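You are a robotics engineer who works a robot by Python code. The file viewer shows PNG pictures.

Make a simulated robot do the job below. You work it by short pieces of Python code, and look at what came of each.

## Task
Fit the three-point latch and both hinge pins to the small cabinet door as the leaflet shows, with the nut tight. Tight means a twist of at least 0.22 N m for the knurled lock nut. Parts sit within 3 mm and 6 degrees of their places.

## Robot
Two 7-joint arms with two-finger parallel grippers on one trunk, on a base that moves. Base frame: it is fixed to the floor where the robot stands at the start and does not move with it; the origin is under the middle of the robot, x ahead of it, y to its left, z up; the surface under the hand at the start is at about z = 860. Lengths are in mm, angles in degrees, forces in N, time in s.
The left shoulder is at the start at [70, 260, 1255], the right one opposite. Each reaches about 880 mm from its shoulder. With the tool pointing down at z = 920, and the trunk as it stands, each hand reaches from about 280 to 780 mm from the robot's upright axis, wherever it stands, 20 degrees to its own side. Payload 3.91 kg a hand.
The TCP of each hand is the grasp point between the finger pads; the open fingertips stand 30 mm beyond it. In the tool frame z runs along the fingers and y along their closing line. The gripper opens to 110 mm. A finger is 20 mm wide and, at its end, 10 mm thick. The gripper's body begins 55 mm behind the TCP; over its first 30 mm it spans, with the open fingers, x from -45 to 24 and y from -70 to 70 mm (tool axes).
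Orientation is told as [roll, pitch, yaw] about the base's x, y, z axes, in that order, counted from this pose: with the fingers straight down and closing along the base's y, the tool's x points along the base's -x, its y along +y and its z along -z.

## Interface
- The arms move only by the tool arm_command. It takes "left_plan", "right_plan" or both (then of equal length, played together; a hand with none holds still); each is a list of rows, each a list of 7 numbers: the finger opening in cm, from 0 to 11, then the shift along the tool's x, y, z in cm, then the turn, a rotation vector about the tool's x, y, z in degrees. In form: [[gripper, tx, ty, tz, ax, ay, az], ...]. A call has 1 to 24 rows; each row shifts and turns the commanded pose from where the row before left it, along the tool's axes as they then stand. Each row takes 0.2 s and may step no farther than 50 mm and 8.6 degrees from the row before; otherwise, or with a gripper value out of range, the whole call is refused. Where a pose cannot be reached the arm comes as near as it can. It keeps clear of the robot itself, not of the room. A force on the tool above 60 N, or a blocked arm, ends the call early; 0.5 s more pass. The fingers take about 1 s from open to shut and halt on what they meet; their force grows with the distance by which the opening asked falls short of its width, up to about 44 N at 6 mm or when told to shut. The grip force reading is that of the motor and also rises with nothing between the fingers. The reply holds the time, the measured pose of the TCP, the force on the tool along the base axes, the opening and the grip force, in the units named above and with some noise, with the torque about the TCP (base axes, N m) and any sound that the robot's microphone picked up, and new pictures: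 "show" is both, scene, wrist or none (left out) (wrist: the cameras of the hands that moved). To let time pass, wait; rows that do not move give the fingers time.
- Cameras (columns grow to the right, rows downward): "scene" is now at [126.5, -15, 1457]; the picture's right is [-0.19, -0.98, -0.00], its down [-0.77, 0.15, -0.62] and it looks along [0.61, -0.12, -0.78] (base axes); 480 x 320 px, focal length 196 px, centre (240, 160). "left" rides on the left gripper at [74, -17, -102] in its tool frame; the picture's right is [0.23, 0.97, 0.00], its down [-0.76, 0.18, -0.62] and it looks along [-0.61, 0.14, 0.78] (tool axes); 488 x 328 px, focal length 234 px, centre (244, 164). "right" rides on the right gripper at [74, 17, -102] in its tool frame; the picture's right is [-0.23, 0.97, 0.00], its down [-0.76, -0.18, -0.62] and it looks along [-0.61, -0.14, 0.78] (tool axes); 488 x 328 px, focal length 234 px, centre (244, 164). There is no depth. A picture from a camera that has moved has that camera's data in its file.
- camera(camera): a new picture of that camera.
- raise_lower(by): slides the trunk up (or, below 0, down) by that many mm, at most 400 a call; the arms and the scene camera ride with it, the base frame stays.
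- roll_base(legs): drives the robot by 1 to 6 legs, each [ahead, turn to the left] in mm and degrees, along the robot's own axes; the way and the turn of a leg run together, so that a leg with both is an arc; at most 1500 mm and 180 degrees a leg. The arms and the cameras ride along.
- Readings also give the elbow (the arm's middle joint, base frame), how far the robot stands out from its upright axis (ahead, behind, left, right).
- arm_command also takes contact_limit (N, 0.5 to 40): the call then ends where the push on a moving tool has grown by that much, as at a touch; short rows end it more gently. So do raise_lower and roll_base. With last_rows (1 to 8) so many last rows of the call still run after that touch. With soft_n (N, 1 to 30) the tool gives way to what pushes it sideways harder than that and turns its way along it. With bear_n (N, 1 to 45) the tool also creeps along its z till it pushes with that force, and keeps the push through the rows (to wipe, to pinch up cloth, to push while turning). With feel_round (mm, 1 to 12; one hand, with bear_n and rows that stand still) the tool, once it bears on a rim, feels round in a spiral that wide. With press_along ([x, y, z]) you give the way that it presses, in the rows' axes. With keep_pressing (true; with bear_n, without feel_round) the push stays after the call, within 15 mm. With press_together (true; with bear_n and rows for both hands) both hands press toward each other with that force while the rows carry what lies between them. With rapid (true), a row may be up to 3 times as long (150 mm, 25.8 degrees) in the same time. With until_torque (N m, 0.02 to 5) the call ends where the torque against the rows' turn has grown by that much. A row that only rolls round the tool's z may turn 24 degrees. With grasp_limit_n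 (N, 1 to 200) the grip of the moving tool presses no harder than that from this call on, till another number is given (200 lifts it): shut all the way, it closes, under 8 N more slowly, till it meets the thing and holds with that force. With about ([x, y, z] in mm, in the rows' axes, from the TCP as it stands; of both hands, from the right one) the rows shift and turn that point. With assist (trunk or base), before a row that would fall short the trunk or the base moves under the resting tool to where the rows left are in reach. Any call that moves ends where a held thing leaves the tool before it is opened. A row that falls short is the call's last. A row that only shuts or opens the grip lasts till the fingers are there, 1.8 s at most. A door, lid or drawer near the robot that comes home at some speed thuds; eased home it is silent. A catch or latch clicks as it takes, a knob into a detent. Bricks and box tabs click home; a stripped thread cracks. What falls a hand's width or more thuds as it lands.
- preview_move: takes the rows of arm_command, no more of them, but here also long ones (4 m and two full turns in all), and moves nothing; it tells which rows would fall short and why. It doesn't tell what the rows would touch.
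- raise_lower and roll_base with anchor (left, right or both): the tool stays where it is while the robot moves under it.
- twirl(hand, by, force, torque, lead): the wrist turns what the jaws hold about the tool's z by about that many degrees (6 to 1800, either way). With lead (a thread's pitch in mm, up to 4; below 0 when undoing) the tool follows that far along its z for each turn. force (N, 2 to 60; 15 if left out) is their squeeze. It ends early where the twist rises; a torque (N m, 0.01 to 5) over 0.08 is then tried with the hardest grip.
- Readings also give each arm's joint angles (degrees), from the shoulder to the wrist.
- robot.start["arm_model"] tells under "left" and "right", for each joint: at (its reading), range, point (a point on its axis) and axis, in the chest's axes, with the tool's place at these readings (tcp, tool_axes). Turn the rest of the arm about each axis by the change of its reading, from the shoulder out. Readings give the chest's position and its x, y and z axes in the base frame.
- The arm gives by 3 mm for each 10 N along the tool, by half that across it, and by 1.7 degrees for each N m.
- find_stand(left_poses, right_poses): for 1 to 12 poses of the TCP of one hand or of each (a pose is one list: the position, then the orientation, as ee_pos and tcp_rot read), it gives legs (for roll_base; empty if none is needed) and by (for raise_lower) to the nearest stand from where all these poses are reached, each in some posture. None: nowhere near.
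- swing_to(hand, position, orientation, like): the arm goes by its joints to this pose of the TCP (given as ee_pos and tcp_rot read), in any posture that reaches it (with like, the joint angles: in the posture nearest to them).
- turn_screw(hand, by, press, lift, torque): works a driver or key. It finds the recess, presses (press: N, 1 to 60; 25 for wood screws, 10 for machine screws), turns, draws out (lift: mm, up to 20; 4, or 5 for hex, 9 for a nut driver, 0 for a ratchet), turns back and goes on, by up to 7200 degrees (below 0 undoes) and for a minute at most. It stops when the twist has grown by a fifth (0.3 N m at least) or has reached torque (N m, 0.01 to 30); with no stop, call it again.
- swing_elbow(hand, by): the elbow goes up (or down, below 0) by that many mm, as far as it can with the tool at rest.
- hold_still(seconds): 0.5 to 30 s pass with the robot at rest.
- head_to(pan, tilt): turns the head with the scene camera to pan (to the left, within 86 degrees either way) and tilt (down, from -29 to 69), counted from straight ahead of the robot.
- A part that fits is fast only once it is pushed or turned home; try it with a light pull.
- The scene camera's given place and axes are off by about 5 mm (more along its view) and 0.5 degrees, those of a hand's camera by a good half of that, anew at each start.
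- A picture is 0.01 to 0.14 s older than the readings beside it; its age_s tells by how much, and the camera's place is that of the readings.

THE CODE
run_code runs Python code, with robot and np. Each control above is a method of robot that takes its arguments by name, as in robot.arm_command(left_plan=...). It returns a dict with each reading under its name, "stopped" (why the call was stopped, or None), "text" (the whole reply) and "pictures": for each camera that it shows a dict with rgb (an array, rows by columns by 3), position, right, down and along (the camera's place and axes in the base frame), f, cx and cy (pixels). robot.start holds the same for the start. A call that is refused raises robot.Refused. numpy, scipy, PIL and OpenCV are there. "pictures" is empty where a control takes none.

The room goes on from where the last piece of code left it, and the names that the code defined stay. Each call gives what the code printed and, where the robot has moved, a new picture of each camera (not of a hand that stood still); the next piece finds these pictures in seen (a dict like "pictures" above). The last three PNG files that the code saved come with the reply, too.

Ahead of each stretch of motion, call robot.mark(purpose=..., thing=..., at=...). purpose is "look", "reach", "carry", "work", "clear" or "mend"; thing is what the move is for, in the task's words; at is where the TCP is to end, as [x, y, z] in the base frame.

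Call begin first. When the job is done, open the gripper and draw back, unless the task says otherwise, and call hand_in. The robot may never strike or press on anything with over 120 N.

Request:
begin()

```text
The code runs in /workdir/runs/start0.
t: 0.0
left_ee_pos: [455.0, -37.6, 1156.5]
left_tcp_rot: [0.0, 0.0, 0.0]
left_wrist_force: [0.0, -0.8, -0.6]
left_torque: [0.02, -0.02, 0.01]
left_grip_width: 109.8
left_grasp_force: 0.1
left_joint angles: [132.1, -7.1, -115.5, 95.7, -54.2, 38.5, -164.3]
left_elbow: [355.0, 184.5, 1496.3]
right_ee_pos: [410.0, -481.3, 1099.3]
right_tcp_rot: [0.0, 0.0, 0.0]
right_wrist_force: [0.6, -0.4, -0.4]
right_torque: [-0.02, 0.01, 0.01]
right_grip_width: 110.0
right_grasp_force: 0.0
right_joint angles: [-25.6, 126.1, 16.1, 117.0, -62.2, 22.1, 135.9]
right_elbow: [196.9, -560.4, 1449.9]
trunk travel left (down, up): [-765.0, 175.0]
robot x, y, heading: [-1.1, -0.8, -0.2]
stands out: [506.0, 284.0, 323.0, 645.0]
chest position: [-0.2, -0.2, 1254.8]
chest axes: [[1.0, 0.0, -0.0001], [0.0, 1.0, 0.0003], [0.0001, -0.0003, 1.0]]
head pan, tilt: [-10.9, 51.6]
at 0 s; pictures: scene, right, left
```

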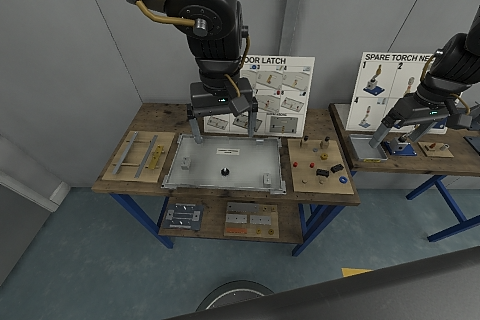

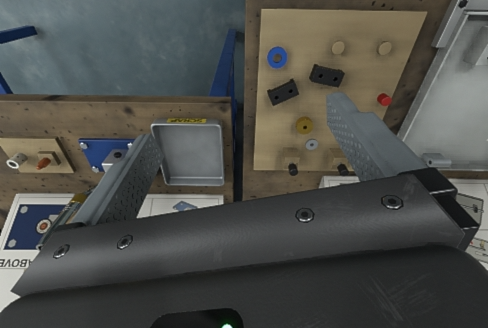

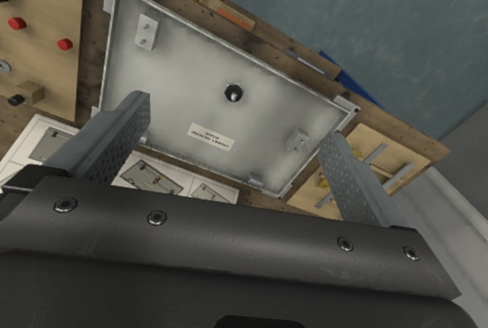

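```python
from PIL import Image
import cv2, os
print(os.getcwd(), os.listdir('.'))
print(robot.start.keys())
P=robot.start['pictures']
for k,v in P.items():
    print(k,{a:(b if a!='rgb' else b.shape) for a,b in v.items()})
def up(rgb,box=None,s=4,name='a.png'):
    if box: rgb=rgb[box[1]:box[3],box[0]:box[2]]
    im=cv2.resize(np.ascontiguousarray(rgb),None,fx=s,fy=s,interpolation=cv2.INTER_CUBIC)
    Image.fromarray(im).save(name)
up(P['scene']['rgb'],(80,40,380,250),5,'a.png')
up(P['left']['rgb'],None,3,'b.png')
up(P['right']['rgb'],None,3,'c.png')
print(robot.start['arm_model'])
print([m for m in dir(robot) if not m.startswith('_')])
```

```text
/workdir/runs/start0 ['now.json', '.link', '.new', '.mark', '.shown', 'printed.txt', 'pics']
dict_keys(['stopped', 'text', 't', 'left_ee_pos', 'left_tcp_rot', 'left_wrist_force', 'left_torque', 'left_grip_width', 'left_grasp_force', 'left_joint angles', 'left_elbow', 'right_ee_pos', 'right_tcp_rot', 'right_wrist_force', 'right_torque', 'right_grip_width', 'right_grasp_force', 'right_joint angles', 'right_elbow', 'trunk travel left (down, up)', 'robot x, y, heading', 'stands out', 'chest position', 'chest axes', 'head pan, tilt', 'pictures', 'arm_model'])
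scene {'position': array([ 126.5,  -15. , 1457. ]), 'right': array([-1.886e-01, -9.820e-01, -2.000e-04]), 'down': array([-0.7701,  0.148 , -0.6206]), 'along': array([ 0.6094, -0.1169, -0.7842]), 'f': 196.2, 'cx': 240.0, 'cy': 160.0, 'age_s': 0.036, 'rgb': (320, 480, 3)}
right {'position': array([ 336.9, -464.5, 1203.8]), 'right': array([ 0.2281,  0.9736, -0.0017]), 'down': array([ 0.7618, -0.1775,  0.623 ]), 'along': array([ 0.6062, -0.1434, -0.7823]), 'f': 234.3, 'cx': 244.0, 'cy': 164.0, 'age_s': 0.021, 'rgb': (328, 488, 3)}
left {'position': array([ 382.6,  -54.5, 1259.2]), 'right': array([-2.274e-01,  9.738e-01,  8.000e-04]), 'down': array([0.7621, 0.1775, 0.6227]), 'along': array([ 0.6063,  0.1422, -0.7824]), 'f': 234.3, 'cx': 244.0, 'cy': 164.0, 'age_s': 0.032, 'rgb': (328, 488, 3)}
{'left': {'at': [132.09, -7.05, -115.49, 95.72, -54.18, 38.52, -164.32], 'range': [[-66.0, 170.0], [-23.0, 147.0], [-147.0, 147.0], [2.0, 144.0], [-84.0, 84.0], [-115.0, 115.0], [-172.0, 172.0]], 'point': [[69.8, 188.1, 0.0], [69.8, 260.5, 0.0], [153.4, 246.5, 75.6], [354.8, 186.3, 239.6], [408.8, -24.3, 152.7], [455.3, -37.4, 92.1], [455.3, -37.4, 37.1]], 'axis': [[0.0, -1.0, 0.0003], [-0.6704, 0.0002, 0.742], [-0.7363, 0.1226, -0.6654], [0.6444, 0.4269, -0.6344], [-0.7532, 0.2112, -0.6229], [0.2702, 0.9628, -0.0002], [-0.0001, 0.0003, 1.0]], 'slides': [False, False, False, False, False, False, False], 'tcp': [455.3, -37.4, -97.9], 'tool_axes': [[-1.0, -0.0001, -0.0001], [-0.0001, 1.0, -0.0003], [0.0001, -0.0003, -1.0]]}, 'right': {'at': [-25.59, 126.15, 16.06, 117.03, -62.19, 22.11, 135.87], 'range': [[-66.0, 170.0], [-23.0, 147.0], [-147.0, 147.0], [2.0, 144.0], [-84.0, 84.0], [-115.0, 115.0], [-172.0, 172.0]], 'point': [[69.8, -187.5, 0.1], [69.8, -259.8, 0.1], [98.7, -351.5, 60.6],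 [196.0, -560.3, 194.9], [388.9, -461.4, 106.4], [409.9, -481.8, 34.6], [409.9, -481.8, -20.4]], 'axis': [[0.0, -1.0, 0.0003], [-0.902, 0.0001, 0.4317], [0.2547, -0.8074, 0.5323], [0.0855, 0.5671, 0.8192], [0.6647, -0.645, 0.3771], [0.6964, 0.7176, 0.0], [0.0006, -0.0005, -1.0]], 'slides': [False, False, False, False, False, False, False], 'tcp': [410.0, -481.9, -155.4], 'tool_axes': [[-1.0, 0.0001, -0.0006], [0.0001, 1.0, -0.0005], [0.0006, -0.0005, -1.0]]}}
['Refused', 'start']
at 0 s; pictures: a.png, b.png, c.png
```

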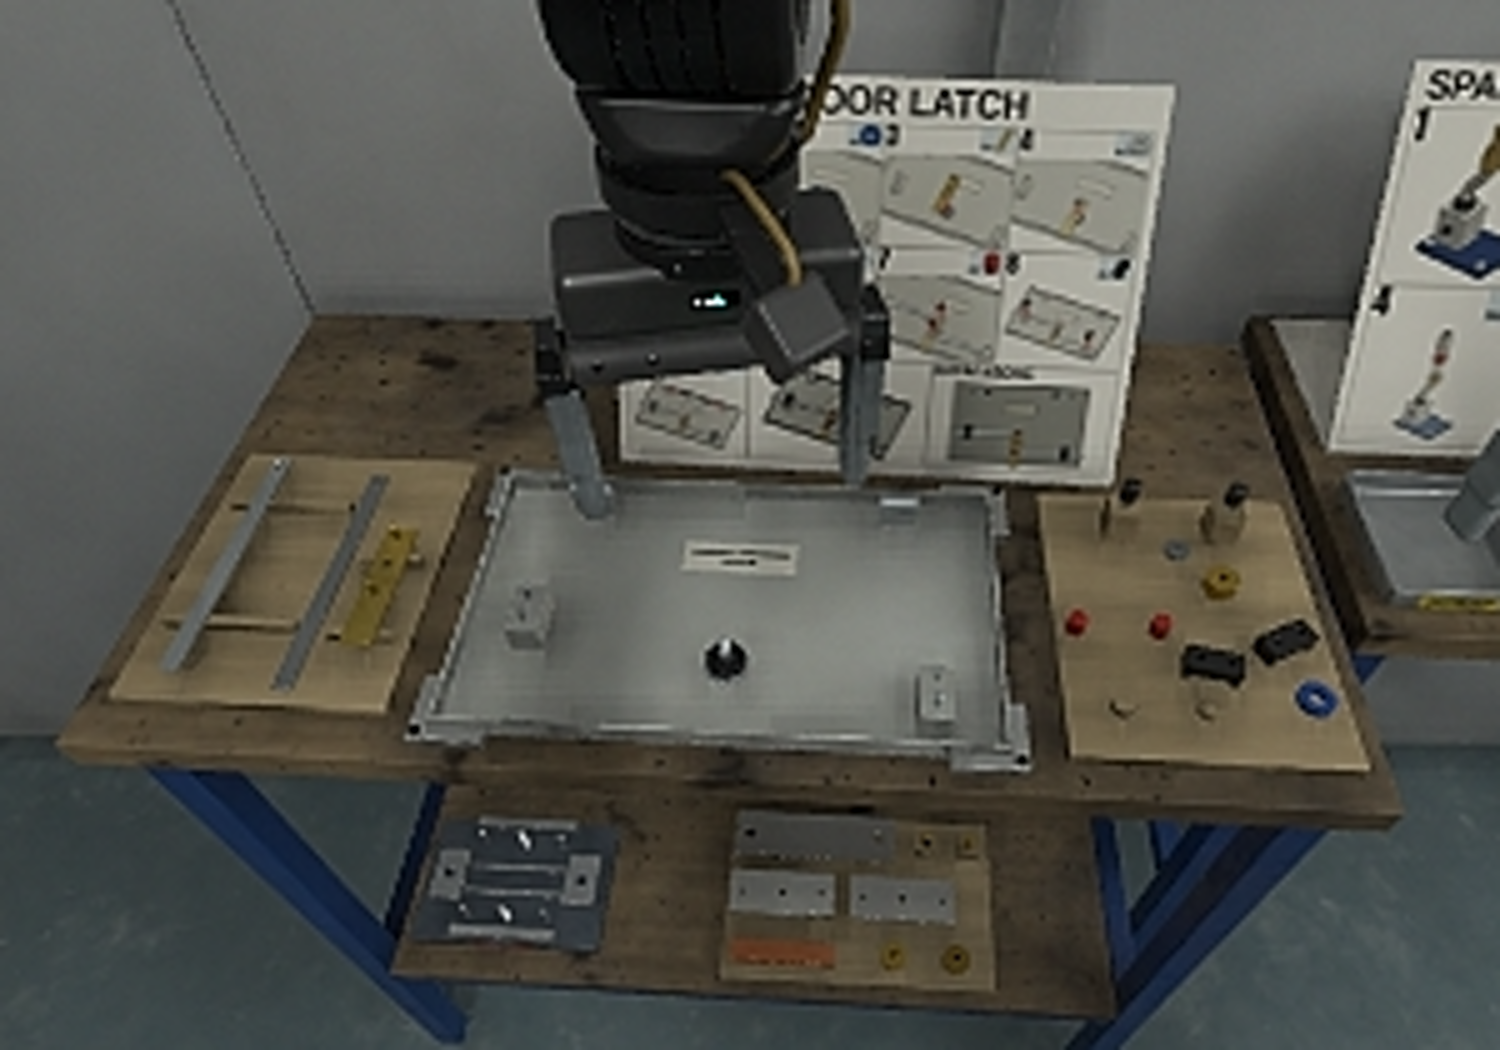

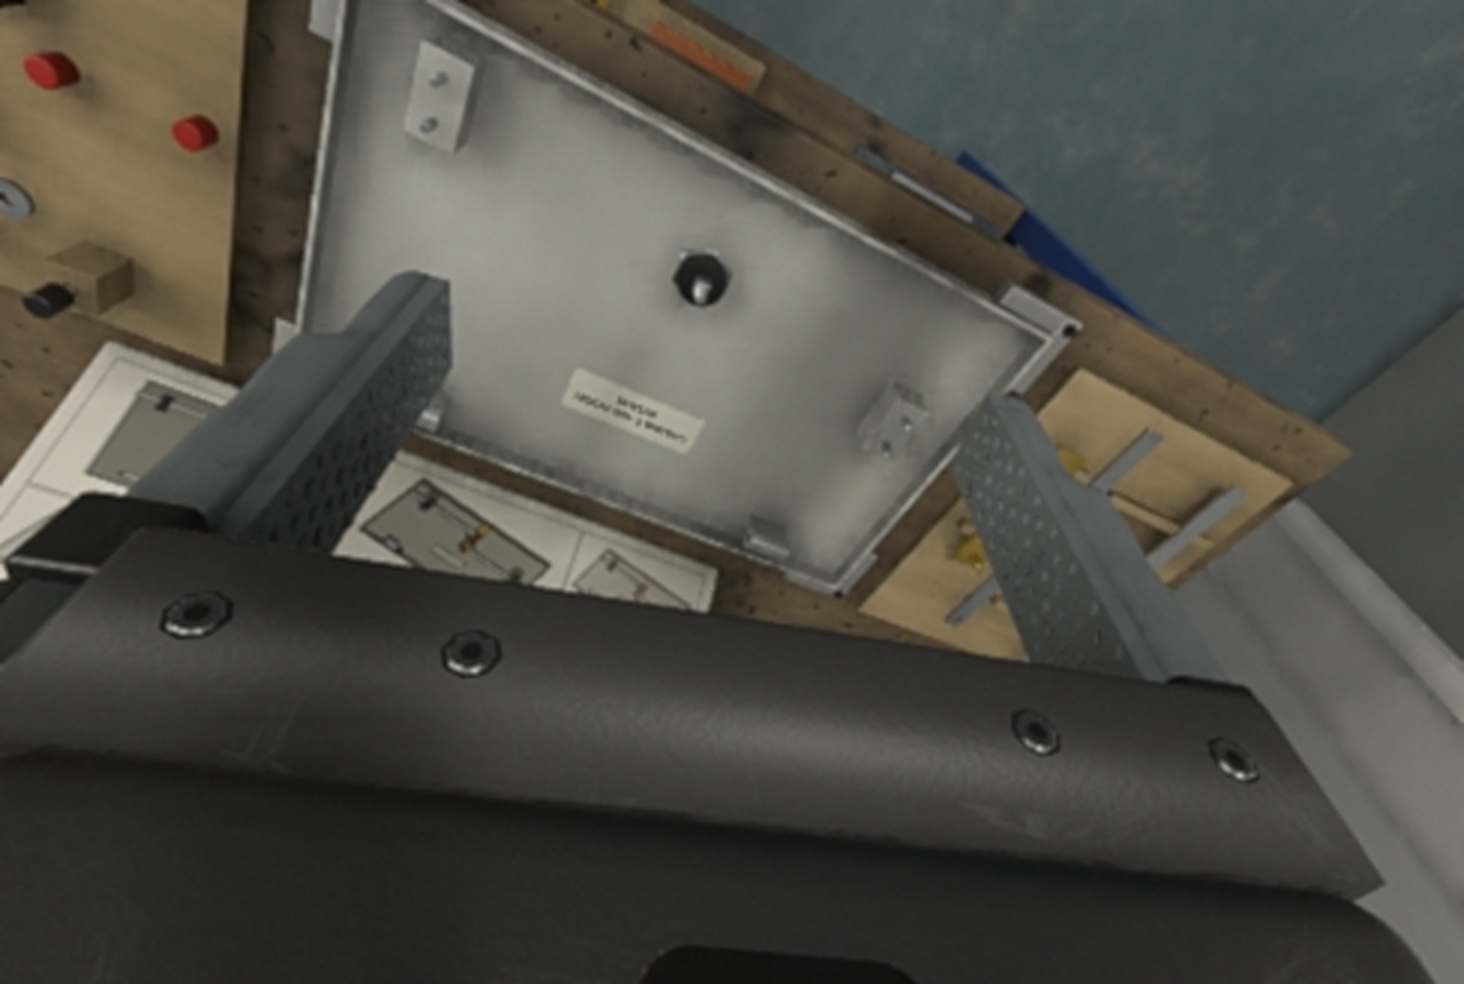

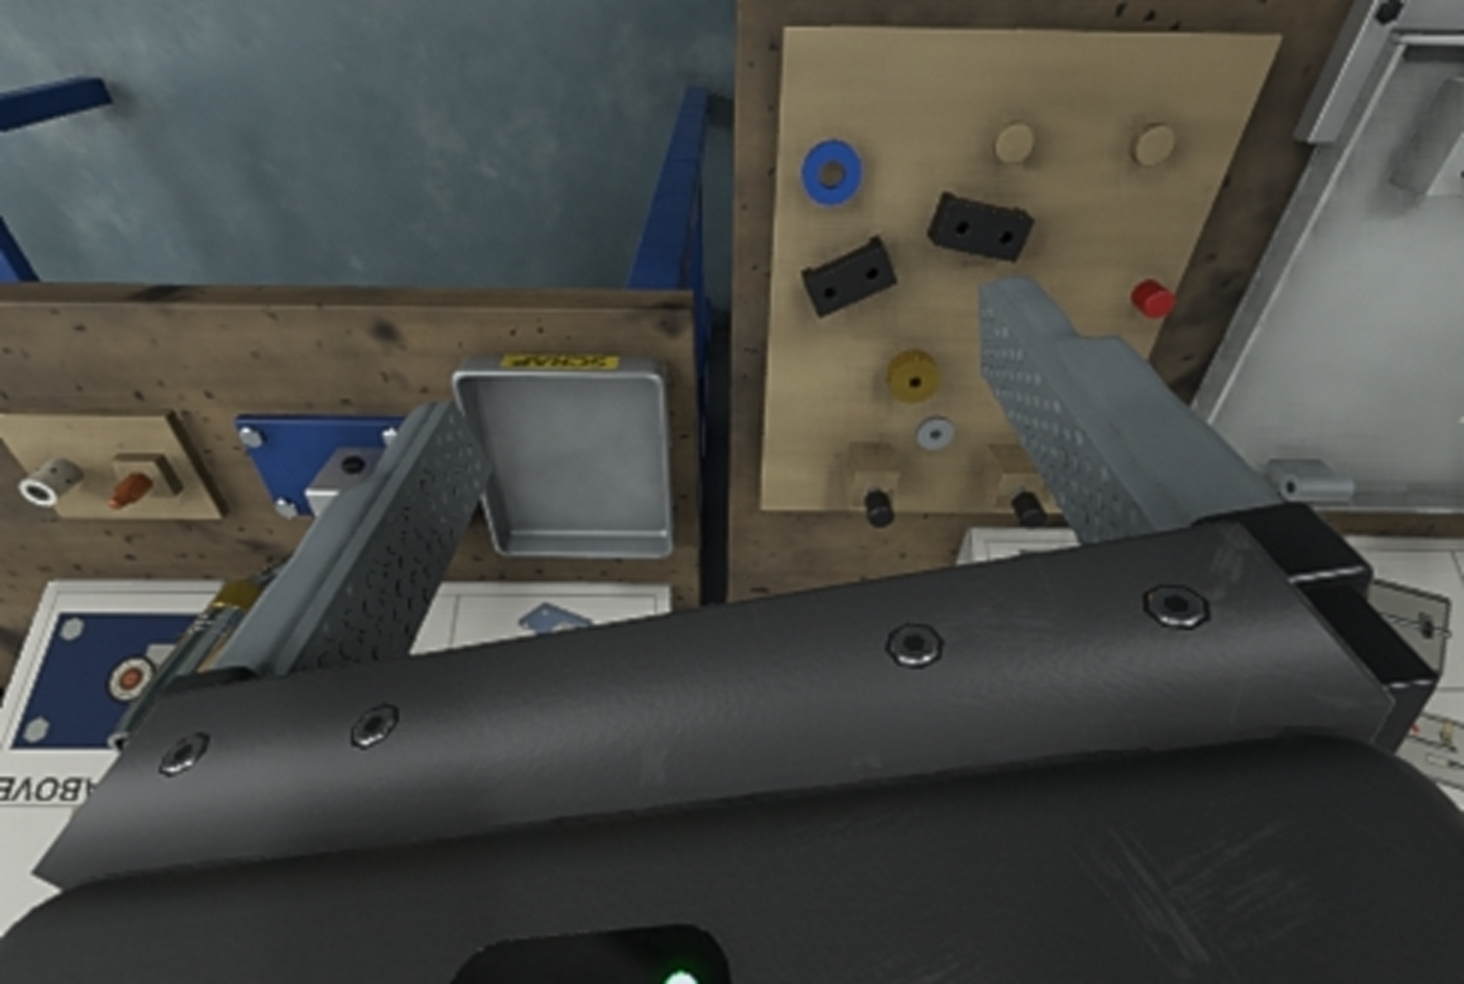

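```python
src='''
import numpy as np, cv2
from PIL import Image
from scipy.spatial.transform import Rotation as Rot
R0=np.diag([-1.,1,-1])
def rpy2R(r): return Rot.from_euler('xyz',r,degrees=True).as_matrix()@R0
def R2rpy(R): return Rot.from_matrix(R@R0).as_euler('xyz',degrees=True)
def ray(p,u,v):
    d=np.array(p['along'])+np.array(p['right'])*(u-p['cx'])/p['f']+np.array(p['down'])*(v-p['cy'])/p['f']
    return np.array(p['position'],float),d/np.linalg.norm(d)
def onz(p,u,v,z):
    o,d=ray(p,u,v); return o+d*(z-o[2])/d[2]
def proj(p,X):
    d=np.asarray(X,float)-p['position']; w=d@np.array(p['along'])
    return np.stack([p['cx']+p['f']*(d@np.array(p['right']))/w,p['cy']+p['f']*(d@np.array(p['down']))/w],-1)
def tri(obs):
    A=np.zeros((3,3));b=np.zeros(3);rs=[]
    for p,u,v in obs:
        o,d=ray(p,u,v);M=np.eye(3)-np.outer(d,d);A+=M;b+=M@o;rs.append((o,M))
    X=np.linalg.solve(A,b)
    return X,[round(float(np.linalg.norm(M@(X-o))),2) for o,M in rs]
def up(rgb,box=None,s=4,name='a.png'):
    if isinstance(rgb,dict): rgb=rgb['rgb']
    if box: rgb=rgb[box[1]:box[3],box[0]:box[2]]
    im=cv2.resize(np.ascontiguousarray(rgb),None,fx=s,fy=s,interpolation=cv2.INTER_CUBIC)
    Image.fromarray(np.clip(im,0,255).astype(np.uint8)).save(name)
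np.set_printoptions(precision=2,suppress=True,linewidth=150)
'''
open('h.py','w').write(src); exec(src)
S,L,Rr=P['scene'],P['left'],P['right']
def s_(x,y): return (S,80+x/5,40+y/5)
def l_(x,y): return (L,x/3,y/3)
def r_(x,y): return (Rr,x/3,y/3)
print('red1',tri([s_(1076,620),l_(190,135),r_(1157,302)]))
print('red2',tri([s_(1161,623),l_(45,70)]))
print('washer',tri([s_(1176,549),l_(8,198),r_(935,434)]))
print('blue',tri([s_(1317,696),r_(831,174)]))
print('nut',tri([s_(1222,577),r_(914,381)]))
print('pin1',tri([s_(1131,486),l_(38,303),r_(1032,516)]))
print('pin2',tri([s_(1238,490),r_(880,516)]))
print('spindle',tri([s_(725,645),l_(703,296)]))
print('board corners',tri([s_(1368,769),r_(785,28)]),tri([s_(1072,757),r_(1280,36)]))
print('leaflet bl',tri([s_(620,460),l_(716,568)]))
print('leaflet br',tri([s_(1113,487),l_(108,343),r_(968,528)]))
print('corner screws',tri([s_(413,730),l_(1069,329)]),tri([s_(505,471),l_(838,592)]),tri([s_(1022,760),r_(1388,10)]))
for n,q in dict(benchFL=(58,742),benchFR=(1400,815),benchBL=(315,316),benchBR=(1240,345)).items(): print(n,onz(*s_(*q),850))
```

```text
red1 (array([ 519.12, -296.9 ,  879.5 ]), [1.18, 0.86, 1.03])
red2 (array([ 506.65, -360.54,  874.04]), [0.92, 0.92])
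washer (array([ 577.47, -404.16,  871.1 ]), [1.74, 1.49, 1.95])
blue (array([ 426.75, -441.89,  875.03]), [0.86, 0.86])
nut (array([ 530.65, -415.79,  888.98]), [0.82, 0.82])
pin1 (array([ 606.97, -365.65,  919.6 ]), [1.17, 1.09, 1.53])
pin2 (array([ 586.36, -443.98,  922.11]), [1.65, 1.65])
spindle (array([535.98, -36.87, 893.12]), [2.63, 2.63])
board corners (array([ 370.27, -451.44,  867.39]), [0.64, 0.64]) (array([ 417.35, -258.54,  867.98]), [1.5, 1.5])
leaflet bl (array([751.42,  19.7 , 879.78]), [0.54, 0.54])
leaflet br (array([ 662.04, -386.19,  862.54]), [3.72, 2.29, 2.15])
corner screws (array([513.94, 178.17, 879.84]), [0.12, 0.12]) (array([745.49, 113.13, 889.79]), [0.41, 0.41]) (array([ 417.58, -222.61,  873.32]), [0.28, 0.28])
benchFL [571.45 434.6  850.  ]
benchFR [ 341.03 -466.84  850.  ]
benchBL [1056.01  312.13  850.  ]
benchBR [ 832.9  -595.54  850.  ]
at 0 s; pictures: none, as the robot has not moved
```

```python
import time
t0=time.time()
rs=[robot.camera(camera='left') for i in range(4)]
print(time.time()-t0)
print(rs[0]['text']); print(rs[0].keys())
for r in rs: print(r['pictures']['left']['position'],r['pictures']['left']['along']*1000)
a=np.array([r['pictures']['left']['rgb'] for r in rs]).astype(float)
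print(a.std(0).mean())
print(os.listdir('pics'))
```

```text
1.5516674518585205
taken
dict_keys(['stopped', 'text', 'taken', 'pictures'])
[ 382.6  -54.5 1259.2] [ 606.3  142.2 -782.4]
[ 382.6  -54.5 1259.2] [ 606.3  142.2 -782.4]
[ 382.6  -54.5 1259.2] [ 606.3  142.2 -782.4]
[ 382.6  -54.5 1259.2] [ 606.3  142.2 -782.4]
2.5928425205967605
['001_scene.png', '001_right.png', '002_left.png', '000_scene.png', '000_left.json', '001_right.json', '000_left.png', '003_left.json', '000_scene.json', '004_left.json', '004_left.png', '000_right.png', '001_left.png', '002_left.json', '001_left.json', '005_left.json', '005_left.png', '003_left.png', '001_scene.json', '000_right.json']
at 0 s; pictures: none, as the robot has not moved
```

```python
src2='''
ST={'last':robot.start}
PICS={}
def snap(cam,n=6,key=None):
    rs=[robot.camera(camera=cam)['pictures'][cam] for i in range(n)]
    p=dict(rs[-1]); p['rgb']=np.mean([r['rgb'] for r in rs],0).astype(np.float32); p['cam']=cam
    if cam!='scene':
        p['tcp']=np.array(ST['last'][cam+'_ee_pos'],float); p['rot']=np.array(ST['last'][cam+'_tcp_rot'],float); p['grip']=ST['last'][cam+'_grip_width']
    if key: PICS[key]=p
    return p
def pose(h):
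    r=ST['last']; return np.array(r[h+'_ee_pos'],float),rpy2R(r[h+'_tcp_rot'])
def rows(p0,Ra,wps,g0,step=40,ang=7.5):
    out=[]
    for w in wps:
        p1=np.array(w[0],float); Rb=Ra if w[1] is None else (rpy2R(w[1]) if np.ndim(w[1])==1 else w[1]); g=w[2] if len(w)>2 and w[2] is not None else g0
        st=w[3] if len(w)>3 else step
        rv=Rot.from_matrix(Ra.T@Rb).as_rotvec(degrees=True)
        n=max(1,int(np.ceil(max(np.linalg.norm(p1-p0)/st,np.linalg.norm(rv)/ang)-1e-6)))
        R=Ra
        for i in range(n):
            out.append([g/10]+list(R.T@(p1-p0)/n/10)+list(rv/n))
            R=R@Rot.from_rotvec(rv/n,degrees=True).as_matrix()
        p0,Ra,g0=p1,Rb,g
    return [[float(x) for x in r] for r in out]
GR={'left':110,'right':110}
def rep(r,hs=('left','right')):
    ST['last']=r
    if isinstance(hs,str): hs=[hs]
    for h in hs:
        print(h,'t',r['t'],'pos',r[h+'_ee_pos'],'rot',r[h+'_tcp_rot'],'F',r[h+'_wrist_force'],'T',r[h+'_torque'],'w',r[h+'_grip_width'],'gf',r[h+'_grasp_force'],'J',r[h+'_joint angles'])
    known=set(robot.start.keys())
    ex={k:v for k,v in r.items() if k not in known}
    if r['stopped'] or ex: print('  STOP:',r['stopped'],ex)
    return r
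def go(h,wps,step=40,ang=7.5,still=0,**kw):
    p,R=pose(h); pl=rows(p,R,wps,GR[h],step,ang)
    pl+= [[pl[-1][0],0,0,0,0,0,0]]*still
    r=robot.arm_command(**{h+'_plan':pl},**kw); GR[h]=pl[-1][0]*10
    return rep(r,h)
def prev(h,wps,step=40,ang=7.5):
    p,R=pose(h); pl=rows(p,R,wps,GR[h],step,ang)
    print(len(pl),robot.preview_move(**{h+'_plan':pl})['text'])
'''
open('h2.py','w').write(src2); exec(src2)
BL=onz(*s_(620,460),862);BR=onz(*s_(1113,487),862);print(BL,BR)
e=(BL-BR)/np.linalg.norm(BL-BR);print(e,np.degrees(np.arctan2(e[0],e[1])))
o,d=ray(*s_(1173,87));TR=o+d*((BR-o)@e)/(d@e);print(TR,np.linalg.norm(TR-BR),np.linalg.norm(BL-BR))
w=(TR-BR)/np.linalg.norm(TR-BR);print(w)
TL=TR+BL-BR
CAM={'left':dict(pos=np.array([74,-17,-102.]),right=np.array([.2277,.9737,0]),down=np.array([-.762,.1778,-.6228]),along=np.array([-.6063,.1425,.7824])),
     'right':dict(pos=np.array([74,17,-102.]),right=np.array([-.2277,.9737,0]),down=np.array([-.762,-.1778,-.6228]),along=np.array([-.6063,-.1425,.7824]))}
def vcam(h,p,r):
    R=rpy2R(r) if np.ndim(r)==1 else r;c=CAM[h]
    return dict(position=np.array(p)+R@c['pos'],right=R@c['right'],down=R@c['down'],along=R@c['along'],f=234.3,cx=244,cy=164)
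for p,r in [([560,-150,1080],[0,-45,-14]),([540,-130,1060],[0,-50,-20]),([560,-140,1060],[-8,-45,-20]),([560,-140,1060],[8,-45,-30])]:
    c=vcam('left',p,r);print(p,r,c['position'],proj(c,[BL,BR,TR,TL]).round().tolist())
```

```text
[771.38  21.06 862.  ] [ 659.02 -388.36  862.  ]
[0.26 0.96 0.  ] 15.345638635681485
[ 816.68 -431.63 1119.59] 305.08802800599886 424.5633083477685
[ 0.52 -0.14  0.84]
[560, -150, 1080] [0, -45, -14] [ 435.13 -136.39 1099.8 ] [[393.0, 54.0], [81.0, -39.0], [91.0, 180.0], [317.0, 216.0]]
[540, -130, 1060] [0, -50, -20] [ 416.06 -102.98 1068.88] [[404.0, 52.0], [96.0, -15.0], [117.0, 177.0], [326.0, 213.0]]
[560, -140, 1060] [-8, -45, -20] [ 441.24  -99.58 1080.77] [[443.0, 73.0], [133.0, 1.0], [131.0, 187.0], [349.0, 247.0]]
[560, -140, 1060] [8, -45, -30] [ 438.76 -105.84 1077.42] [[413.0, 35.0], [91.0, 14.0], [129.0, 204.0], [352.0, 218.0]]
at 0 s; pictures: none, as the robot has not moved
```

```python
n=np.cross(w,e); n=n if n[0]<0 else -n; print(n)
B0=(BL+BR)/2
def tool_from_cam(h,C,right,along):
    along=along/np.linalg.norm(along); right=right-along*(right@along); right/=np.linalg.norm(right); down=np.cross(along,right)
    c=CAM[h]; Rc=np.stack([c['right'],c['down'],c['along']],1); Rb=np.stack([right,down,along],1)
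    R=Rot.from_matrix(Rb@Rc.T).as_matrix(); return C-R@c['pos'],R
def leafpose(hgt,side=0,rng=245,tilt=24):
    C=B0+w*hgt+e*side+n*rng; a=np.radians(tilt)
    return tool_from_cam('left',C,e.copy(),-n*np.cos(a)+w*np.sin(a))
wp=[]
for hh in (225,135,45):
    p,R=leafpose(hh);print(p,R2rpy(R),proj(vcam('left',p,R),[BL,BR,TR,TL]).round().tolist());wp.append((p,R))
prev('left',wp)
```

```text
[-0.81  0.22  0.54]
[ 752.56 -194.26 1160.61] [ 12.   -41.69 -33.1 ] [[620.0, -376.0], [-132.0, -377.0], [50.0, 140.0], [438.0, 140.0]]
[ 706.06 -181.49 1084.62] [ 12.   -41.69 -33.1 ] [[538.0, -145.0], [-50.0, -145.0], [74.0, 209.0], [414.0, 209.0]]
[ 659.55 -168.73 1008.63] [ 12.   -41.69 -33.1 ] [[486.0, 4.0], [2.0, 4.0], [93.0, 262.0], [395.0, 262.0]]
15 left hand would fall short: row 3, 4, 5, 6, 7, 8, 9 (row 3: the arm would meet the robot's body; short by 26.0 mm and 4.0 degrees; another posture of the arm reaches the last pose; with assist the robot looks for a place from which the rows are in reach)
at 0 s; pictures: scene
```

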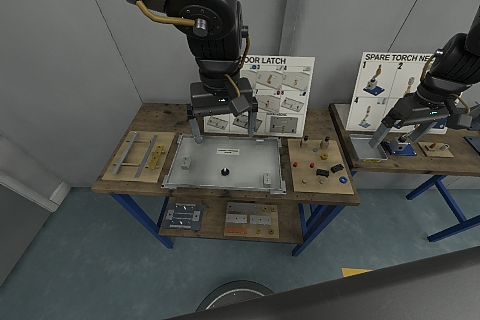

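```python
S0=snap('scene',10,'S0');L0=snap('left',10,'L0');R0p=snap('right',10,'R0')
print('cam',onz(*s_(378,585),885),'rodA',onz(*s_(280,463),895),onz(*s_(172,666),895),'rodB',onz(*s_(380,480),885),onz(*s_(283,685),885))
def leafpose(hgt,side=0,rng=245,tilt=24,h='right'):
    C=B0+w*hgt+e*side+n*rng; a=np.radians(tilt)
    return tool_from_cam(h,C,e.copy(),-n*np.cos(a)+w*np.sin(a))
wp=[]
for hh in (225,135,45):
    p,R=leafpose(hh);print(p,R2rpy(R));wp.append((p,R))
prev('right',wp)
prev('left',[([610,230,1080],[0,0,-15])])
```

```text
cam [645.1  208.94 885.  ] rodA [784.79 293.6  895.  ] [588.12 340.03 895.  ] rodB [760.   215.53 885.  ] [564.83 267.26 885.  ]
[ 752.74 -193.6  1160.61] [-12.   -41.69   2.41]
[ 706.24 -180.83 1084.62] [-12.   -41.69   2.41]
[ 659.73 -168.07 1008.63] [-12.   -41.69   2.41]
18 right hand would fall short: row 9, 10, 11, 12, 17, 18 (row 9: joint 1, 2 at its end (1 is at the shoulder); short by 33.0 mm and 3.0 degrees; another posture of the arm reaches the last pose; with assist the robot looks for a place from which the rows are in reach)
8 left hand would fall short: row 4, 5, 6, 7, 8 (row 4: joint 3, 7 at its end (1 is at the shoulder); short by 29.0 mm and 2.0 degrees; another posture of the arm reaches the last pose; with assist the robot looks for a place from which the rows are in reach)
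at 0 s; pictures: scene
```

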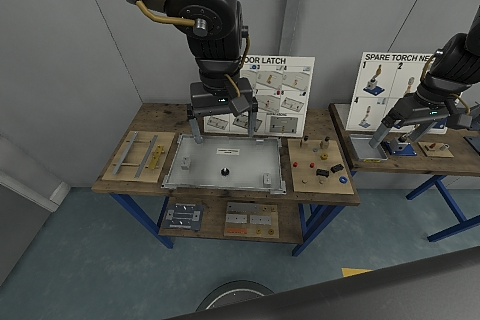

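```python
src3='''
from scipy.optimize import least_squares
AM={h:{k:np.array(v,float) for k,v in robot.start['arm_model'][h].items()} for h in ('left','right')}
def _rv(a,t):
    K=np.array([[0,-a[2],a[1]],[a[2],0,-a[0]],[-a[1],a[0],0]]);return np.eye(3)+np.sin(t)*K+(1-np.cos(t))*K@K
def fk(h,q,cz=None,full=False):
    m=AM[h];R=np.eye(3);t=np.array([0,0,ST['last']['chest position'][2] if cz is None else cz]);pts=[];axs=[]
    for i in range(7):
        a=m['axis'][i]/np.linalg.norm(m['axis'][i]);pt=m['point'][i]
        pts.append(R@pt+t);axs.append(R@a)
        Ri=_rv(a,np.radians(q[i]-m['at'][i])); t=t+R@(pt-Ri@pt); R=R@Ri
    p=R@m['tcp']+t;Rt=R@m['tool_axes'].T
    return (p,Rt,np.array(pts),np.array(axs)) if full else (p,Rt)
def ik(h,p,R,q0,cz=None,center=0.0,it=60):
    if np.ndim(R)==1: R=rpy2R(R)
    lo,hi=AM[h]['range'].T;q=np.clip(np.array(q0,float),lo,hi)
    for k in range(it):
        pp,RR,pts,axs=fk(h,q,cz,True)
        er=np.r_[(np.array(p)-pp)/300,Rot.from_matrix(R@RR.T).as_rotvec()]
        J=np.r_[np.cross(axs,pp-pts).T/300,axs.T]
        Ji=J.T@np.linalg.inv(J@J.T+1e-3*np.eye(6));dq=Ji@er
        if center and k<it-10:
            x=(q-(lo+hi)/2)/((hi-lo)/2); dq+=(np.eye(7)-np.linalg.pinv(J)@J)@(-center*x**5)
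        s=np.abs(dq).max()
        if s>0.3: dq*=0.3/s
        q=np.clip(q+np.degrees(dq),lo,hi)
        if not center and np.linalg.norm(er)<1e-4: break
    return q,np.linalg.norm(er)*300,min((q-lo).min(),(hi-q).min()),pts[3]
def allik(h,p,R,n=30,cz=None):
    lo,hi=AM[h]['range'].T;out=[];rg=np.random.default_rng(0)
    for i in range(n):
        q,er,mg,el=ik(h,p,R,rg.uniform(lo,hi),cz,0.5,90)
        if er<1 and not any(np.abs(q-o[0]).max()<15 for o in out): out.append((q,mg,el))
    return sorted(out,key=lambda o:-o[1])
'''
open('h3.py','w').write(src3); exec(src3)
for h,p,r in [('left',[610,230,1080],[0,0,-15]),('left',[645,209,900],[0,0,-15]),('left',[536,-37,900],[0,0,-15]),('left',[560,60,910],[0,0,-105]),('left',[560,60,910],[0,0,75]),('left',[490,-130,910],[0,0,-105]),('left',[490,-130,910],[0,0,75]),
  ('right',[752,-194,1160],[-12,-42,2]),('right',[660,-168,1008],[-12,-42,2]),('right',[427,-442,900],[0,0,-15]),('right',[536,-37,910],[0,0,-15]),('right',[536,-37,910],[0,0,75])]:
    print(h,p,r)
    for q,mg,el in allik(h,p,r,16): print('   ',q.round(),round(mg),el.round())
```

```text
left [610, 230, 1080] [0, 0, -15]
left [645, 209, 900] [0, 0, -15]
left [536, -37, 900] [0, 0, -15]
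    [  86.  -10. -105.   63.  -76.    3.  149.] 8 [ 437.  168. 1223.]
left [560, 60, 910] [0, 0, -105]
    [  92.    3. -113.   76.  -68.    8.   59.] 16 [ 449.  252. 1259.]
left [560, 60, 910] [0, 0, 75]
    [  94.    3. -116.   77.  -65.   10. -120.] 19 [ 449.  249. 1266.]
left [490, -130, 910] [0, 0, -105]
left [490, -130, 910] [0, 0, 75]
right [752, -194, 1160] [-12, -42, 2]
    [105.  15. -96.  67. -76. -26. 142.] 8 [ 431. -329. 1348.]
right [660, -168, 1008] [-12, -42, 2]
    [ 44.  14. -45.  99.  22. -99.  21.] 16 [ 346. -328. 1003.]
right [427, -442, 900] [0, 0, -15]
    [  87.   64. -105.  110.  -74.   -7.  149.] 10 [ 259. -588. 1236.]
    [-63. 130.  22. 112. -41.   0. 157.] 3 [ 309. -541. 1343.]
right [536, -37, 910] [0, 0, -15]
    [ 101.   -3. -128.   84.  -52.   15. -167.] 5 [ 444. -217. 1305.]
right [536, -37, 910] [0, 0, 75]
    [  93.    1. -113.   80.  -68.    6.   95.] 16 [ 449. -240. 1260.]
at 0 s; pictures: none, as the robot has not moved
```

```python
src4='''
def ikb(h,p,R,q0,cz=None,wc=0.02):
    if np.ndim(R)==1: R=rpy2R(R)
    lo,hi=AM[h]['range'].T;p=np.array(p,float)
    def f(q,w):
        pp,RR=fk(h,q,cz)
        return np.r_[(pp-p)/300,Rot.from_matrix(RR@R.T).as_rotvec(),w*(np.exp(-(q-lo)/15)+np.exp(-(hi-q)/15))]
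    def jac(q,w):
        pp,RR,pts,axs=fk(h,q,cz,True)
        return np.r_[np.r_[np.cross(axs,pp-pts).T/300,axs.T]*np.pi/180,np.diag(w*(-np.exp(-(q-lo)/15)+np.exp(-(hi-q)/15))/15)]
    q=np.clip(np.array(q0,float),lo+.1,hi-.1)
    for w_ in (wc*3,wc/4):
        q=least_squares(f,q,jac,bounds=(lo,hi),args=(w_,),max_nfev=60).x
    return q,np.linalg.norm(f(q,0))*300,min((q-lo).min(),(hi-q).min()),fk(h,q,cz,True)[2][3]
def allik(h,p,R,n=20,cz=None):
    lo,hi=AM[h]['range'].T;out=[];rg=np.random.default_rng(0)
    for i in range(n):
        q,er,mg,el=ikb(h,p,R,rg.uniform(lo,hi),cz)
        if er<1 and not any(np.abs(q-o[0]).max()<15 for o in out): out.append((q,mg,el))
    return sorted(out,key=lambda o:-o[1])
'''
open('h4.py','w').write(src4); exec(src4)
t0=time.time()
for cz in (1255,1150):
  print('=== chest',cz)
  for h,p,r in [('left',[610,230,1080],[0,0,-15]),('left',[645,209,900],[0,0,-15]),('left',[645,209,900],[0,0,165]),('left',[536,-37,900],[0,0,-15]),('left',[536,-37,900],[0,0,165]),('left',[560,60,910],[0,0,-105]),('left',[490,-130,910],[0,0,-105]),
  ('right',[752,-194,1160],[-12,-42,2]),('right',[660,-168,1008],[-12,-42,2]),('right',[427,-442,900],[0,0,-15]),('right',[427,-442,900],[0,0,75]),('right',[536,-37,910],[0,0,-15]),('right',[536,-37,910],[0,0,75])]:
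    print(h,p,r)
    for q,mg,el in allik(h,p,r,14,cz): print('   ',q.round(),round(mg),el.round())
print(time.time()-t0)
```

```text
=== chest 1255
left [610, 230, 1080] [0, 0, -15]
    [ 117.   18. -128.   80.  -66.   30.  135.] 18 [ 405.  355. 1405.]
    [ 120.  -23.  136.   81.   61.   32. -160.] 0 [ 391.  134. 1414.]
left [645, 209, 900] [0, 0, -15]
    [  93.   12. -123.   59.  -62.   19.  126.] 22 [ 446.  312. 1255.]
    [  95.  -21.  131.   61.   57.   22. -150.] 2 [ 432.  148. 1268.]
    [  43.   -3.   -6.   70.    5. -113.  -13.] 2 [349. 238. 999.]
left [645, 209, 900] [0, 0, 165]
    [  93.   12. -124.   59.  -62.   19.  -54.] 22 [ 446.  312. 1255.]
    [ 96. -20. 133.  61.  55.  23.  29.] 3 [ 432.  149. 1271.]
    [  46.   -8.   16.   65.  -44. -115. -159.] 0 [ 360.  215. 1015.]
left [536, -37, 900] [0, 0, -15]
    [  91.  -11. -114.   67.  -68.   10.  154.] 12 [ 436.  162. 1248.]
left [536, -37, 900] [0, 0, 165]
    [  93.  -11. -119.   68.  -64.   13.  -23.] 12 [ 436.  159. 1259.]
left [560, 60, 910] [0, 0, -105]
    [  96.    1. -121.   78.  -61.   12.   63.] 23 [ 448.  243. 1281.]
left [490, -130, 910] [0, 0, -105]
    [  85.  -23. -103.   54.  -79.    3.   63.] 0 [ 405.   85. 1221.]
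right [752, -194, 1160] [-12, -42, 2]
    [ 114.   12. -116.   71.  -65.  -13.  151.] 19 [ 419. -314. 1393.]
    [  62.    4.  -26.   80.   11. -101.   11.] 14 [ 416. -272. 1100.]
right [660, -168, 1008] [-12, -42, 2]
    [ 42.  12. -39. 100.   7. -99.  31.] 16 [ 339. -320.  994.]
    [  95.   17. -106.   93.  -77.  -39.  169.] 3 [ 440. -339. 1280.]
right [427, -442, 900] [0, 0, -15]
    [  98.   62. -122.  110.  -65.   -5.  151.] 19 [ 269. -583. 1266.]
    [-61. 134.  16. 113. -35.   1. 158.] 5 [ 319. -528. 1357.]
    [  84.  -12.  101.  109.   81.  -10. -172.] 0 [ 444. -213. 1209.]
right [427, -442, 900] [0, 0, 75]
    [  99.   62. -123.  111.  -65.   -5.   61.] 19 [ 270. -582. 1268.]
    [100.  -5. 126. 111.  54.  -2.  92.] 18 [ 446. -254. 1305.]
    [-61. 135.  14. 113. -33.   1.  69.] 5 [ 322. -524. 1361.]
right [536, -37, 910] [0, 0, -15]
    [ 103.   -5. -134.   85.  -46.   17. -164.] 8 [ 440. -205. 1320.]
right [536, -37, 910] [0, 0, 75]
    [  97.   -0. -121.   82.  -60.   11.   98.] 23 [ 447. -230. 1283.]
=== chest 1150
left [610, 230, 1080] [0, 0, -15]
    [ 128.   14. -133.   75.  -69.   44.  130.] 14 [ 376.  330. 1364.]
    [ 129.  -19.  137.   75.   70.   44. -153.] 4 [ 366.  157. 1363.]
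left [645, 209, 900] [0, 0, -15]
    [ 106.   12. -127.   66.  -65.   27.  130.] 19 [ 436.  318. 1233.]
    [ 108.  -22.  134.   67.   61.   29. -152.] 1 [ 419.  142. 1241.]
left [645, 209, 900] [0, 0, 165]
    [ 106.   12. -127.   66.  -65.   27.  -50.] 19 [ 436.  318. 1233.]
    [108. -21. 135.  68.  60.  30.  27.] 2 [ 419.  144. 1243.]
left [536, -37, 900] [0, 0, -15]
    [ 104.   -9. -113.   74.  -69.   21.  159.] 13 [ 430.  170. 1230.]
left [536, -37, 900] [0, 0, 165]
    [ 108.  -11. -119.   76.  -62.   24.  -17.] 12 [ 424.  165. 1247.]
left [560, 60, 910] [0, 0, -105]
    [ 110.    2. -122.   84.  -60.   23.   68.] 24 [ 431.  247. 1265.]
left [490, -130, 910] [0, 0, -105]
    [ 107.  -23. -114.   67.  -67.   26.   77.] 0 [ 397.   88. 1236.]
right [752, -194, 1160] [-12, -42, 2]
    [ 125.    8. -122.   64.  -66.    1.  148.] 18 [ 390. -289. 1352.]
    [  73.    1.  -22.   75.    6. -107.   10.] 8 [ 441. -256. 1069.]
right [660, -168, 1008] [-12, -42, 2]
    [  50.    7.  -31.  103.    3. -111.   25.] 4 [ 377. -292.  930.]
    [ 110.   16. -109.   96.  -79.  -26.  172.] 0 [ 423. -335. 1267.]
right [427, -442, 900] [0, 0, -15]
    [-47. 126.  26. 118. -56.   9. 158.] 14 [ 260. -557. 1290.]
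    [130.   7. 146. 119.  22.  13. 172.] 0 [ 374. -324. 1368.]
right [427, -442, 900] [0, 0, 75]
    [-46. 128.  23. 118. -53.  10.  69.] 19 [ 262. -552. 1298.]
    [117.  -5. 125. 118.  50.  10.  87.] 18 [ 415. -251. 1308.]
    [ 121.   62. -131.  117.  -72.    7.   66.] 12 [ 250. -583. 1234.]
right [536, -37, 910] [0, 0, -15]
    [ 116.   -3. -131.   90.  -47.   26. -161.] 11 [ 417. -216. 1298.]
right [536, -37, 910] [0, 0, 75]
    [ 111.    0. -121.   88.  -60.   22.  103.] 23 [ 429. -234. 1270.]
5.920580625534058
at 0 s; pictures: none, as the robot has not moved
```

```python
prev('left',[([690,235,1080],[0,0,165])],ang=8.4)
q0=np.array(ST['last']['right_joint angles'])
p,R=leafpose(210,0,340);print(p,R2rpy(R),proj(vcam('right',p,R),[BL,BR,TR,TL]).round().tolist())
for q,mg,el in allik('right',p,R,14): print(q.round(),mg,el)
q1=ikb('right',p,R,[114,12,-116,71,-65,-13,151])[0]
for s in np.linspace(0,1,11):
    a=fk('right',q0+(q1-q0)*s,None,True);print(a[0].round(),a[2][3].round(),a[1][:,2])
```

```text
20 every row is in reach
[ 667.64 -170.24 1198.85] [-12.   -41.69   2.41] [[465.0, -180.0], [23.0, -179.0], [102.0, 129.0], [386.0, 130.0]]
[ 123.   14. -115.   93.  -74.  -12.  168.] 3.757309659529426 [ 390.32 -324.98 1447.82]
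[ 410. -482. 1099.] [ 196. -560. 1449.] [ 0.  0. -1.]
[ 390. -537. 1087.] [ 130. -602. 1407.] [ 0.11  0.07 -0.99]
[ 382. -553. 1048.] [  94. -629. 1341.] [ 0.2   0.17 -0.96]
[ 397. -531. 1001.] [  95. -638. 1268.] [ 0.25  0.29 -0.92]
[ 434. -477.  965.] [ 132. -631. 1206.] [ 0.26  0.39 -0.88]
[ 482. -402.  951.] [ 196. -608. 1171.] [ 0.24  0.46 -0.85]
[ 529. -322.  963.] [ 272. -570. 1170.] [ 0.22  0.47 -0.86]
[ 570. -252.  994.] [ 343. -520. 1207.] [ 0.22  0.4  -0.89]
[ 605. -201. 1040.] [ 392. -460. 1274.] [ 0.3   0.25 -0.92]
[ 638. -175. 1106.] [ 409. -394. 1360.] [ 0.46  0.05 -0.89]
[ 668. -170. 1199.] [ 390. -325. 1448.] [ 0.66 -0.18 -0.73]
at 0 s; pictures: scene
```

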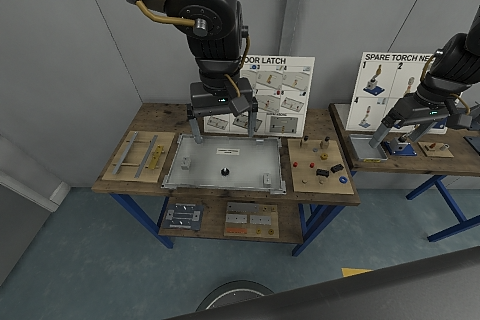

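```python
robot.mark(purpose='reach',thing='latch cam',at=[690,235,1080])
r=go('left',[([690,235,1080],[0,0,165])],ang=8.4)
print(r['text'])
S1=snap('scene',10,'S1');L1=snap('left',8,'L1')
up(S1,(190,45,325,145),10,'a.png');up(L1,(60,0,428,220),4,'b.png')
def leafpose2(hgt,side=0,rng=245,tilt=24,h='right',extra=0):
    b=np.radians(extra); n2=n*np.cos(b)+w*np.sin(b); w2=w*np.cos(b)-n*np.sin(b)
    C=B0+w*hgt+e*side+n2*rng; a=np.radians(tilt)
    return tool_from_cam(h,C,-e.copy(),-n2*np.cos(a)-w2*np.sin(a))
p,R=leafpose2(215,0,300);print(p,R2rpy(R),proj(vcam('right',p,R),[BL,BR,TR,TL]).round().tolist())
for q1,mg,el in allik('right',p,R,14):
  print(q1.round(),mg,el)
  for s in np.linspace(0,1,7):
    a=fk('right',q0+(q1-q0)*s,None,True);print('   ',a[0].round(),a[2][3].round(),a[1][:,2])
```

```text
left t 4.7 pos [690.7, 234.9, 1081.8] rot [0.1, -0.1, 165.2] F [0.9, -0.8, 0.0] T [0.0, -0.03, 0.01] w 109.8 gf 0.1 J [107.1, 3.4, -135.3, 38.0, -75.5, 45.0, -71.2]
  STOP: None {"left joints allow a turn about the tool's z of": [110.0, -250.0]}
t: 4.7
left_ee_pos: [690.7, 234.9, 1081.8]
left_tcp_rot: [0.1, -0.1, 165.2]
left_wrist_force: [0.9, -0.8, 0.0]
left_torque: [0.0, -0.03, 0.01]
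left_grip_width: 109.8
left_grasp_force: 0.1
left_joint angles: [107.1, 3.4, -135.3, 38.0, -75.5, 45.0, -71.2]
left_elbow: [439.6, 259.0, 1345.8]
right_ee_pos: [409.9, -481.2, 1099.4]
right_tcp_rot: [0.0, 0.0, 0.0]
right_wrist_force: [0.0, 0.1, 0.1]
right_torque: [0.01, 0.03, 0.02]
right_grip_width: 110.0
right_grasp_force: 0.1
right_joint angles: [-25.7, 126.1, 16.0, 117.0, -62.1, 22.0, 135.8]
right_elbow: [198.4, -558.3, 1450.2]
left joints allow a turn about the tool's z of: [110.0, -250.0]
trunk travel left (down, up): [-765.0, 175.0]
robot x, y, heading: [-1.1, -0.8, -0.2]
stands out: [792.0, 284.0, 342.0, 645.0]
chest position: [-1.1, -0.2, 1256.2]
chest axes: [[1.0, 0.0, 0.0002], [0.0, 1.0, 0.0], [-0.0002, 0.0, 1.0]]
head pan, tilt: [-10.9, 51.6]
[ 653.08 -166.96 1100.7 ] [  35.23   67.92 -158.05] [[106.0, 212.0], [382.0, 212.0], [453.0, -38.0], [34.0, -38.0]]
[  69.   29.  -80.  111.   -1.  -97. -107.] 18.485628611178626 [ 393.49 -417.45 1135.65]
    [ 410. -482. 1101.] [ 196. -560. 1451.] [ 0.  0. -1.]
    [ 441. -543. 1070.] [ 122. -616. 1378.] [ 0.38  0.02 -0.92]
    [ 484. -556. 1027.] [  98. -638. 1276.] [ 0.65 -0.02 -0.76]
    [ 545. -513.  994.] [ 130. -626. 1176.] [ 0.79 -0.09 -0.6 ]
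    [ 609. -419.  993.] [ 208. -581. 1109.] [ 0.86 -0.16 -0.49]
    [ 653. -293. 1033.] [ 306. -509. 1095.] [ 0.89 -0.2  -0.4 ]
    [ 653. -167. 1101.] [ 393. -417. 1136.] [ 0.92 -0.25 -0.31]
[ 34. -18. -23. 107.  77. -47. 110.] 5.355607506894852 [ 291.7  -133.45  975.28]
    [ 410. -482. 1101.] [ 196. -560. 1451.] [ 0.  0. -1.]
    [ 486. -463. 1085.] [ 122. -629. 1330.] [ 0.52  0.37 -0.77]
    [ 554. -459. 1117.] [  93. -631. 1178.] [ 0.88  0.41 -0.24]
    [ 596. -473. 1142.] [ 116. -566. 1036.] [0.97 0.09 0.22]
    [ 622. -458. 1125.] [ 179. -446.  944.] [ 0.9  -0.32  0.29]
    [ 649. -360. 1090.] [ 249. -293.  923.] [ 0.87 -0.49  0.01]
    [ 653. -167. 1101.] [ 292. -133.  975.] [ 0.92 -0.25 -0.31]
[ 115.   -5. -141.  106.  -79.  -48.   34.] 4.615411448316806 [ 419.71 -209.92 1395.13]
    [ 410. -482. 1101.] [ 196. -560. 1451.] [ 0.  0. -1.]
    [ 354. -555. 1016.] [ 104. -628. 1343.] [ 0.1   0.1  -0.99]
    [ 356. -483.  896.] [ 118. -633. 1203.] [ 0.09  0.25 -0.96]
    [ 407. -337.  837.] [ 227. -577. 1118.] [ 0.05  0.3  -0.95]
    [ 467. -219.  849.] [ 362. -474. 1141.] [ 0.13  0.12 -0.98]
    [ 552. -175.  922.] [ 440. -345. 1255.] [ 0.51 -0.15 -0.85]
    [ 653. -167. 1101.] [ 420. -210. 1395.] [ 0.92 -0.25 -0.31]
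at 5 s; pictures: scene, left, a.png, b.png
```

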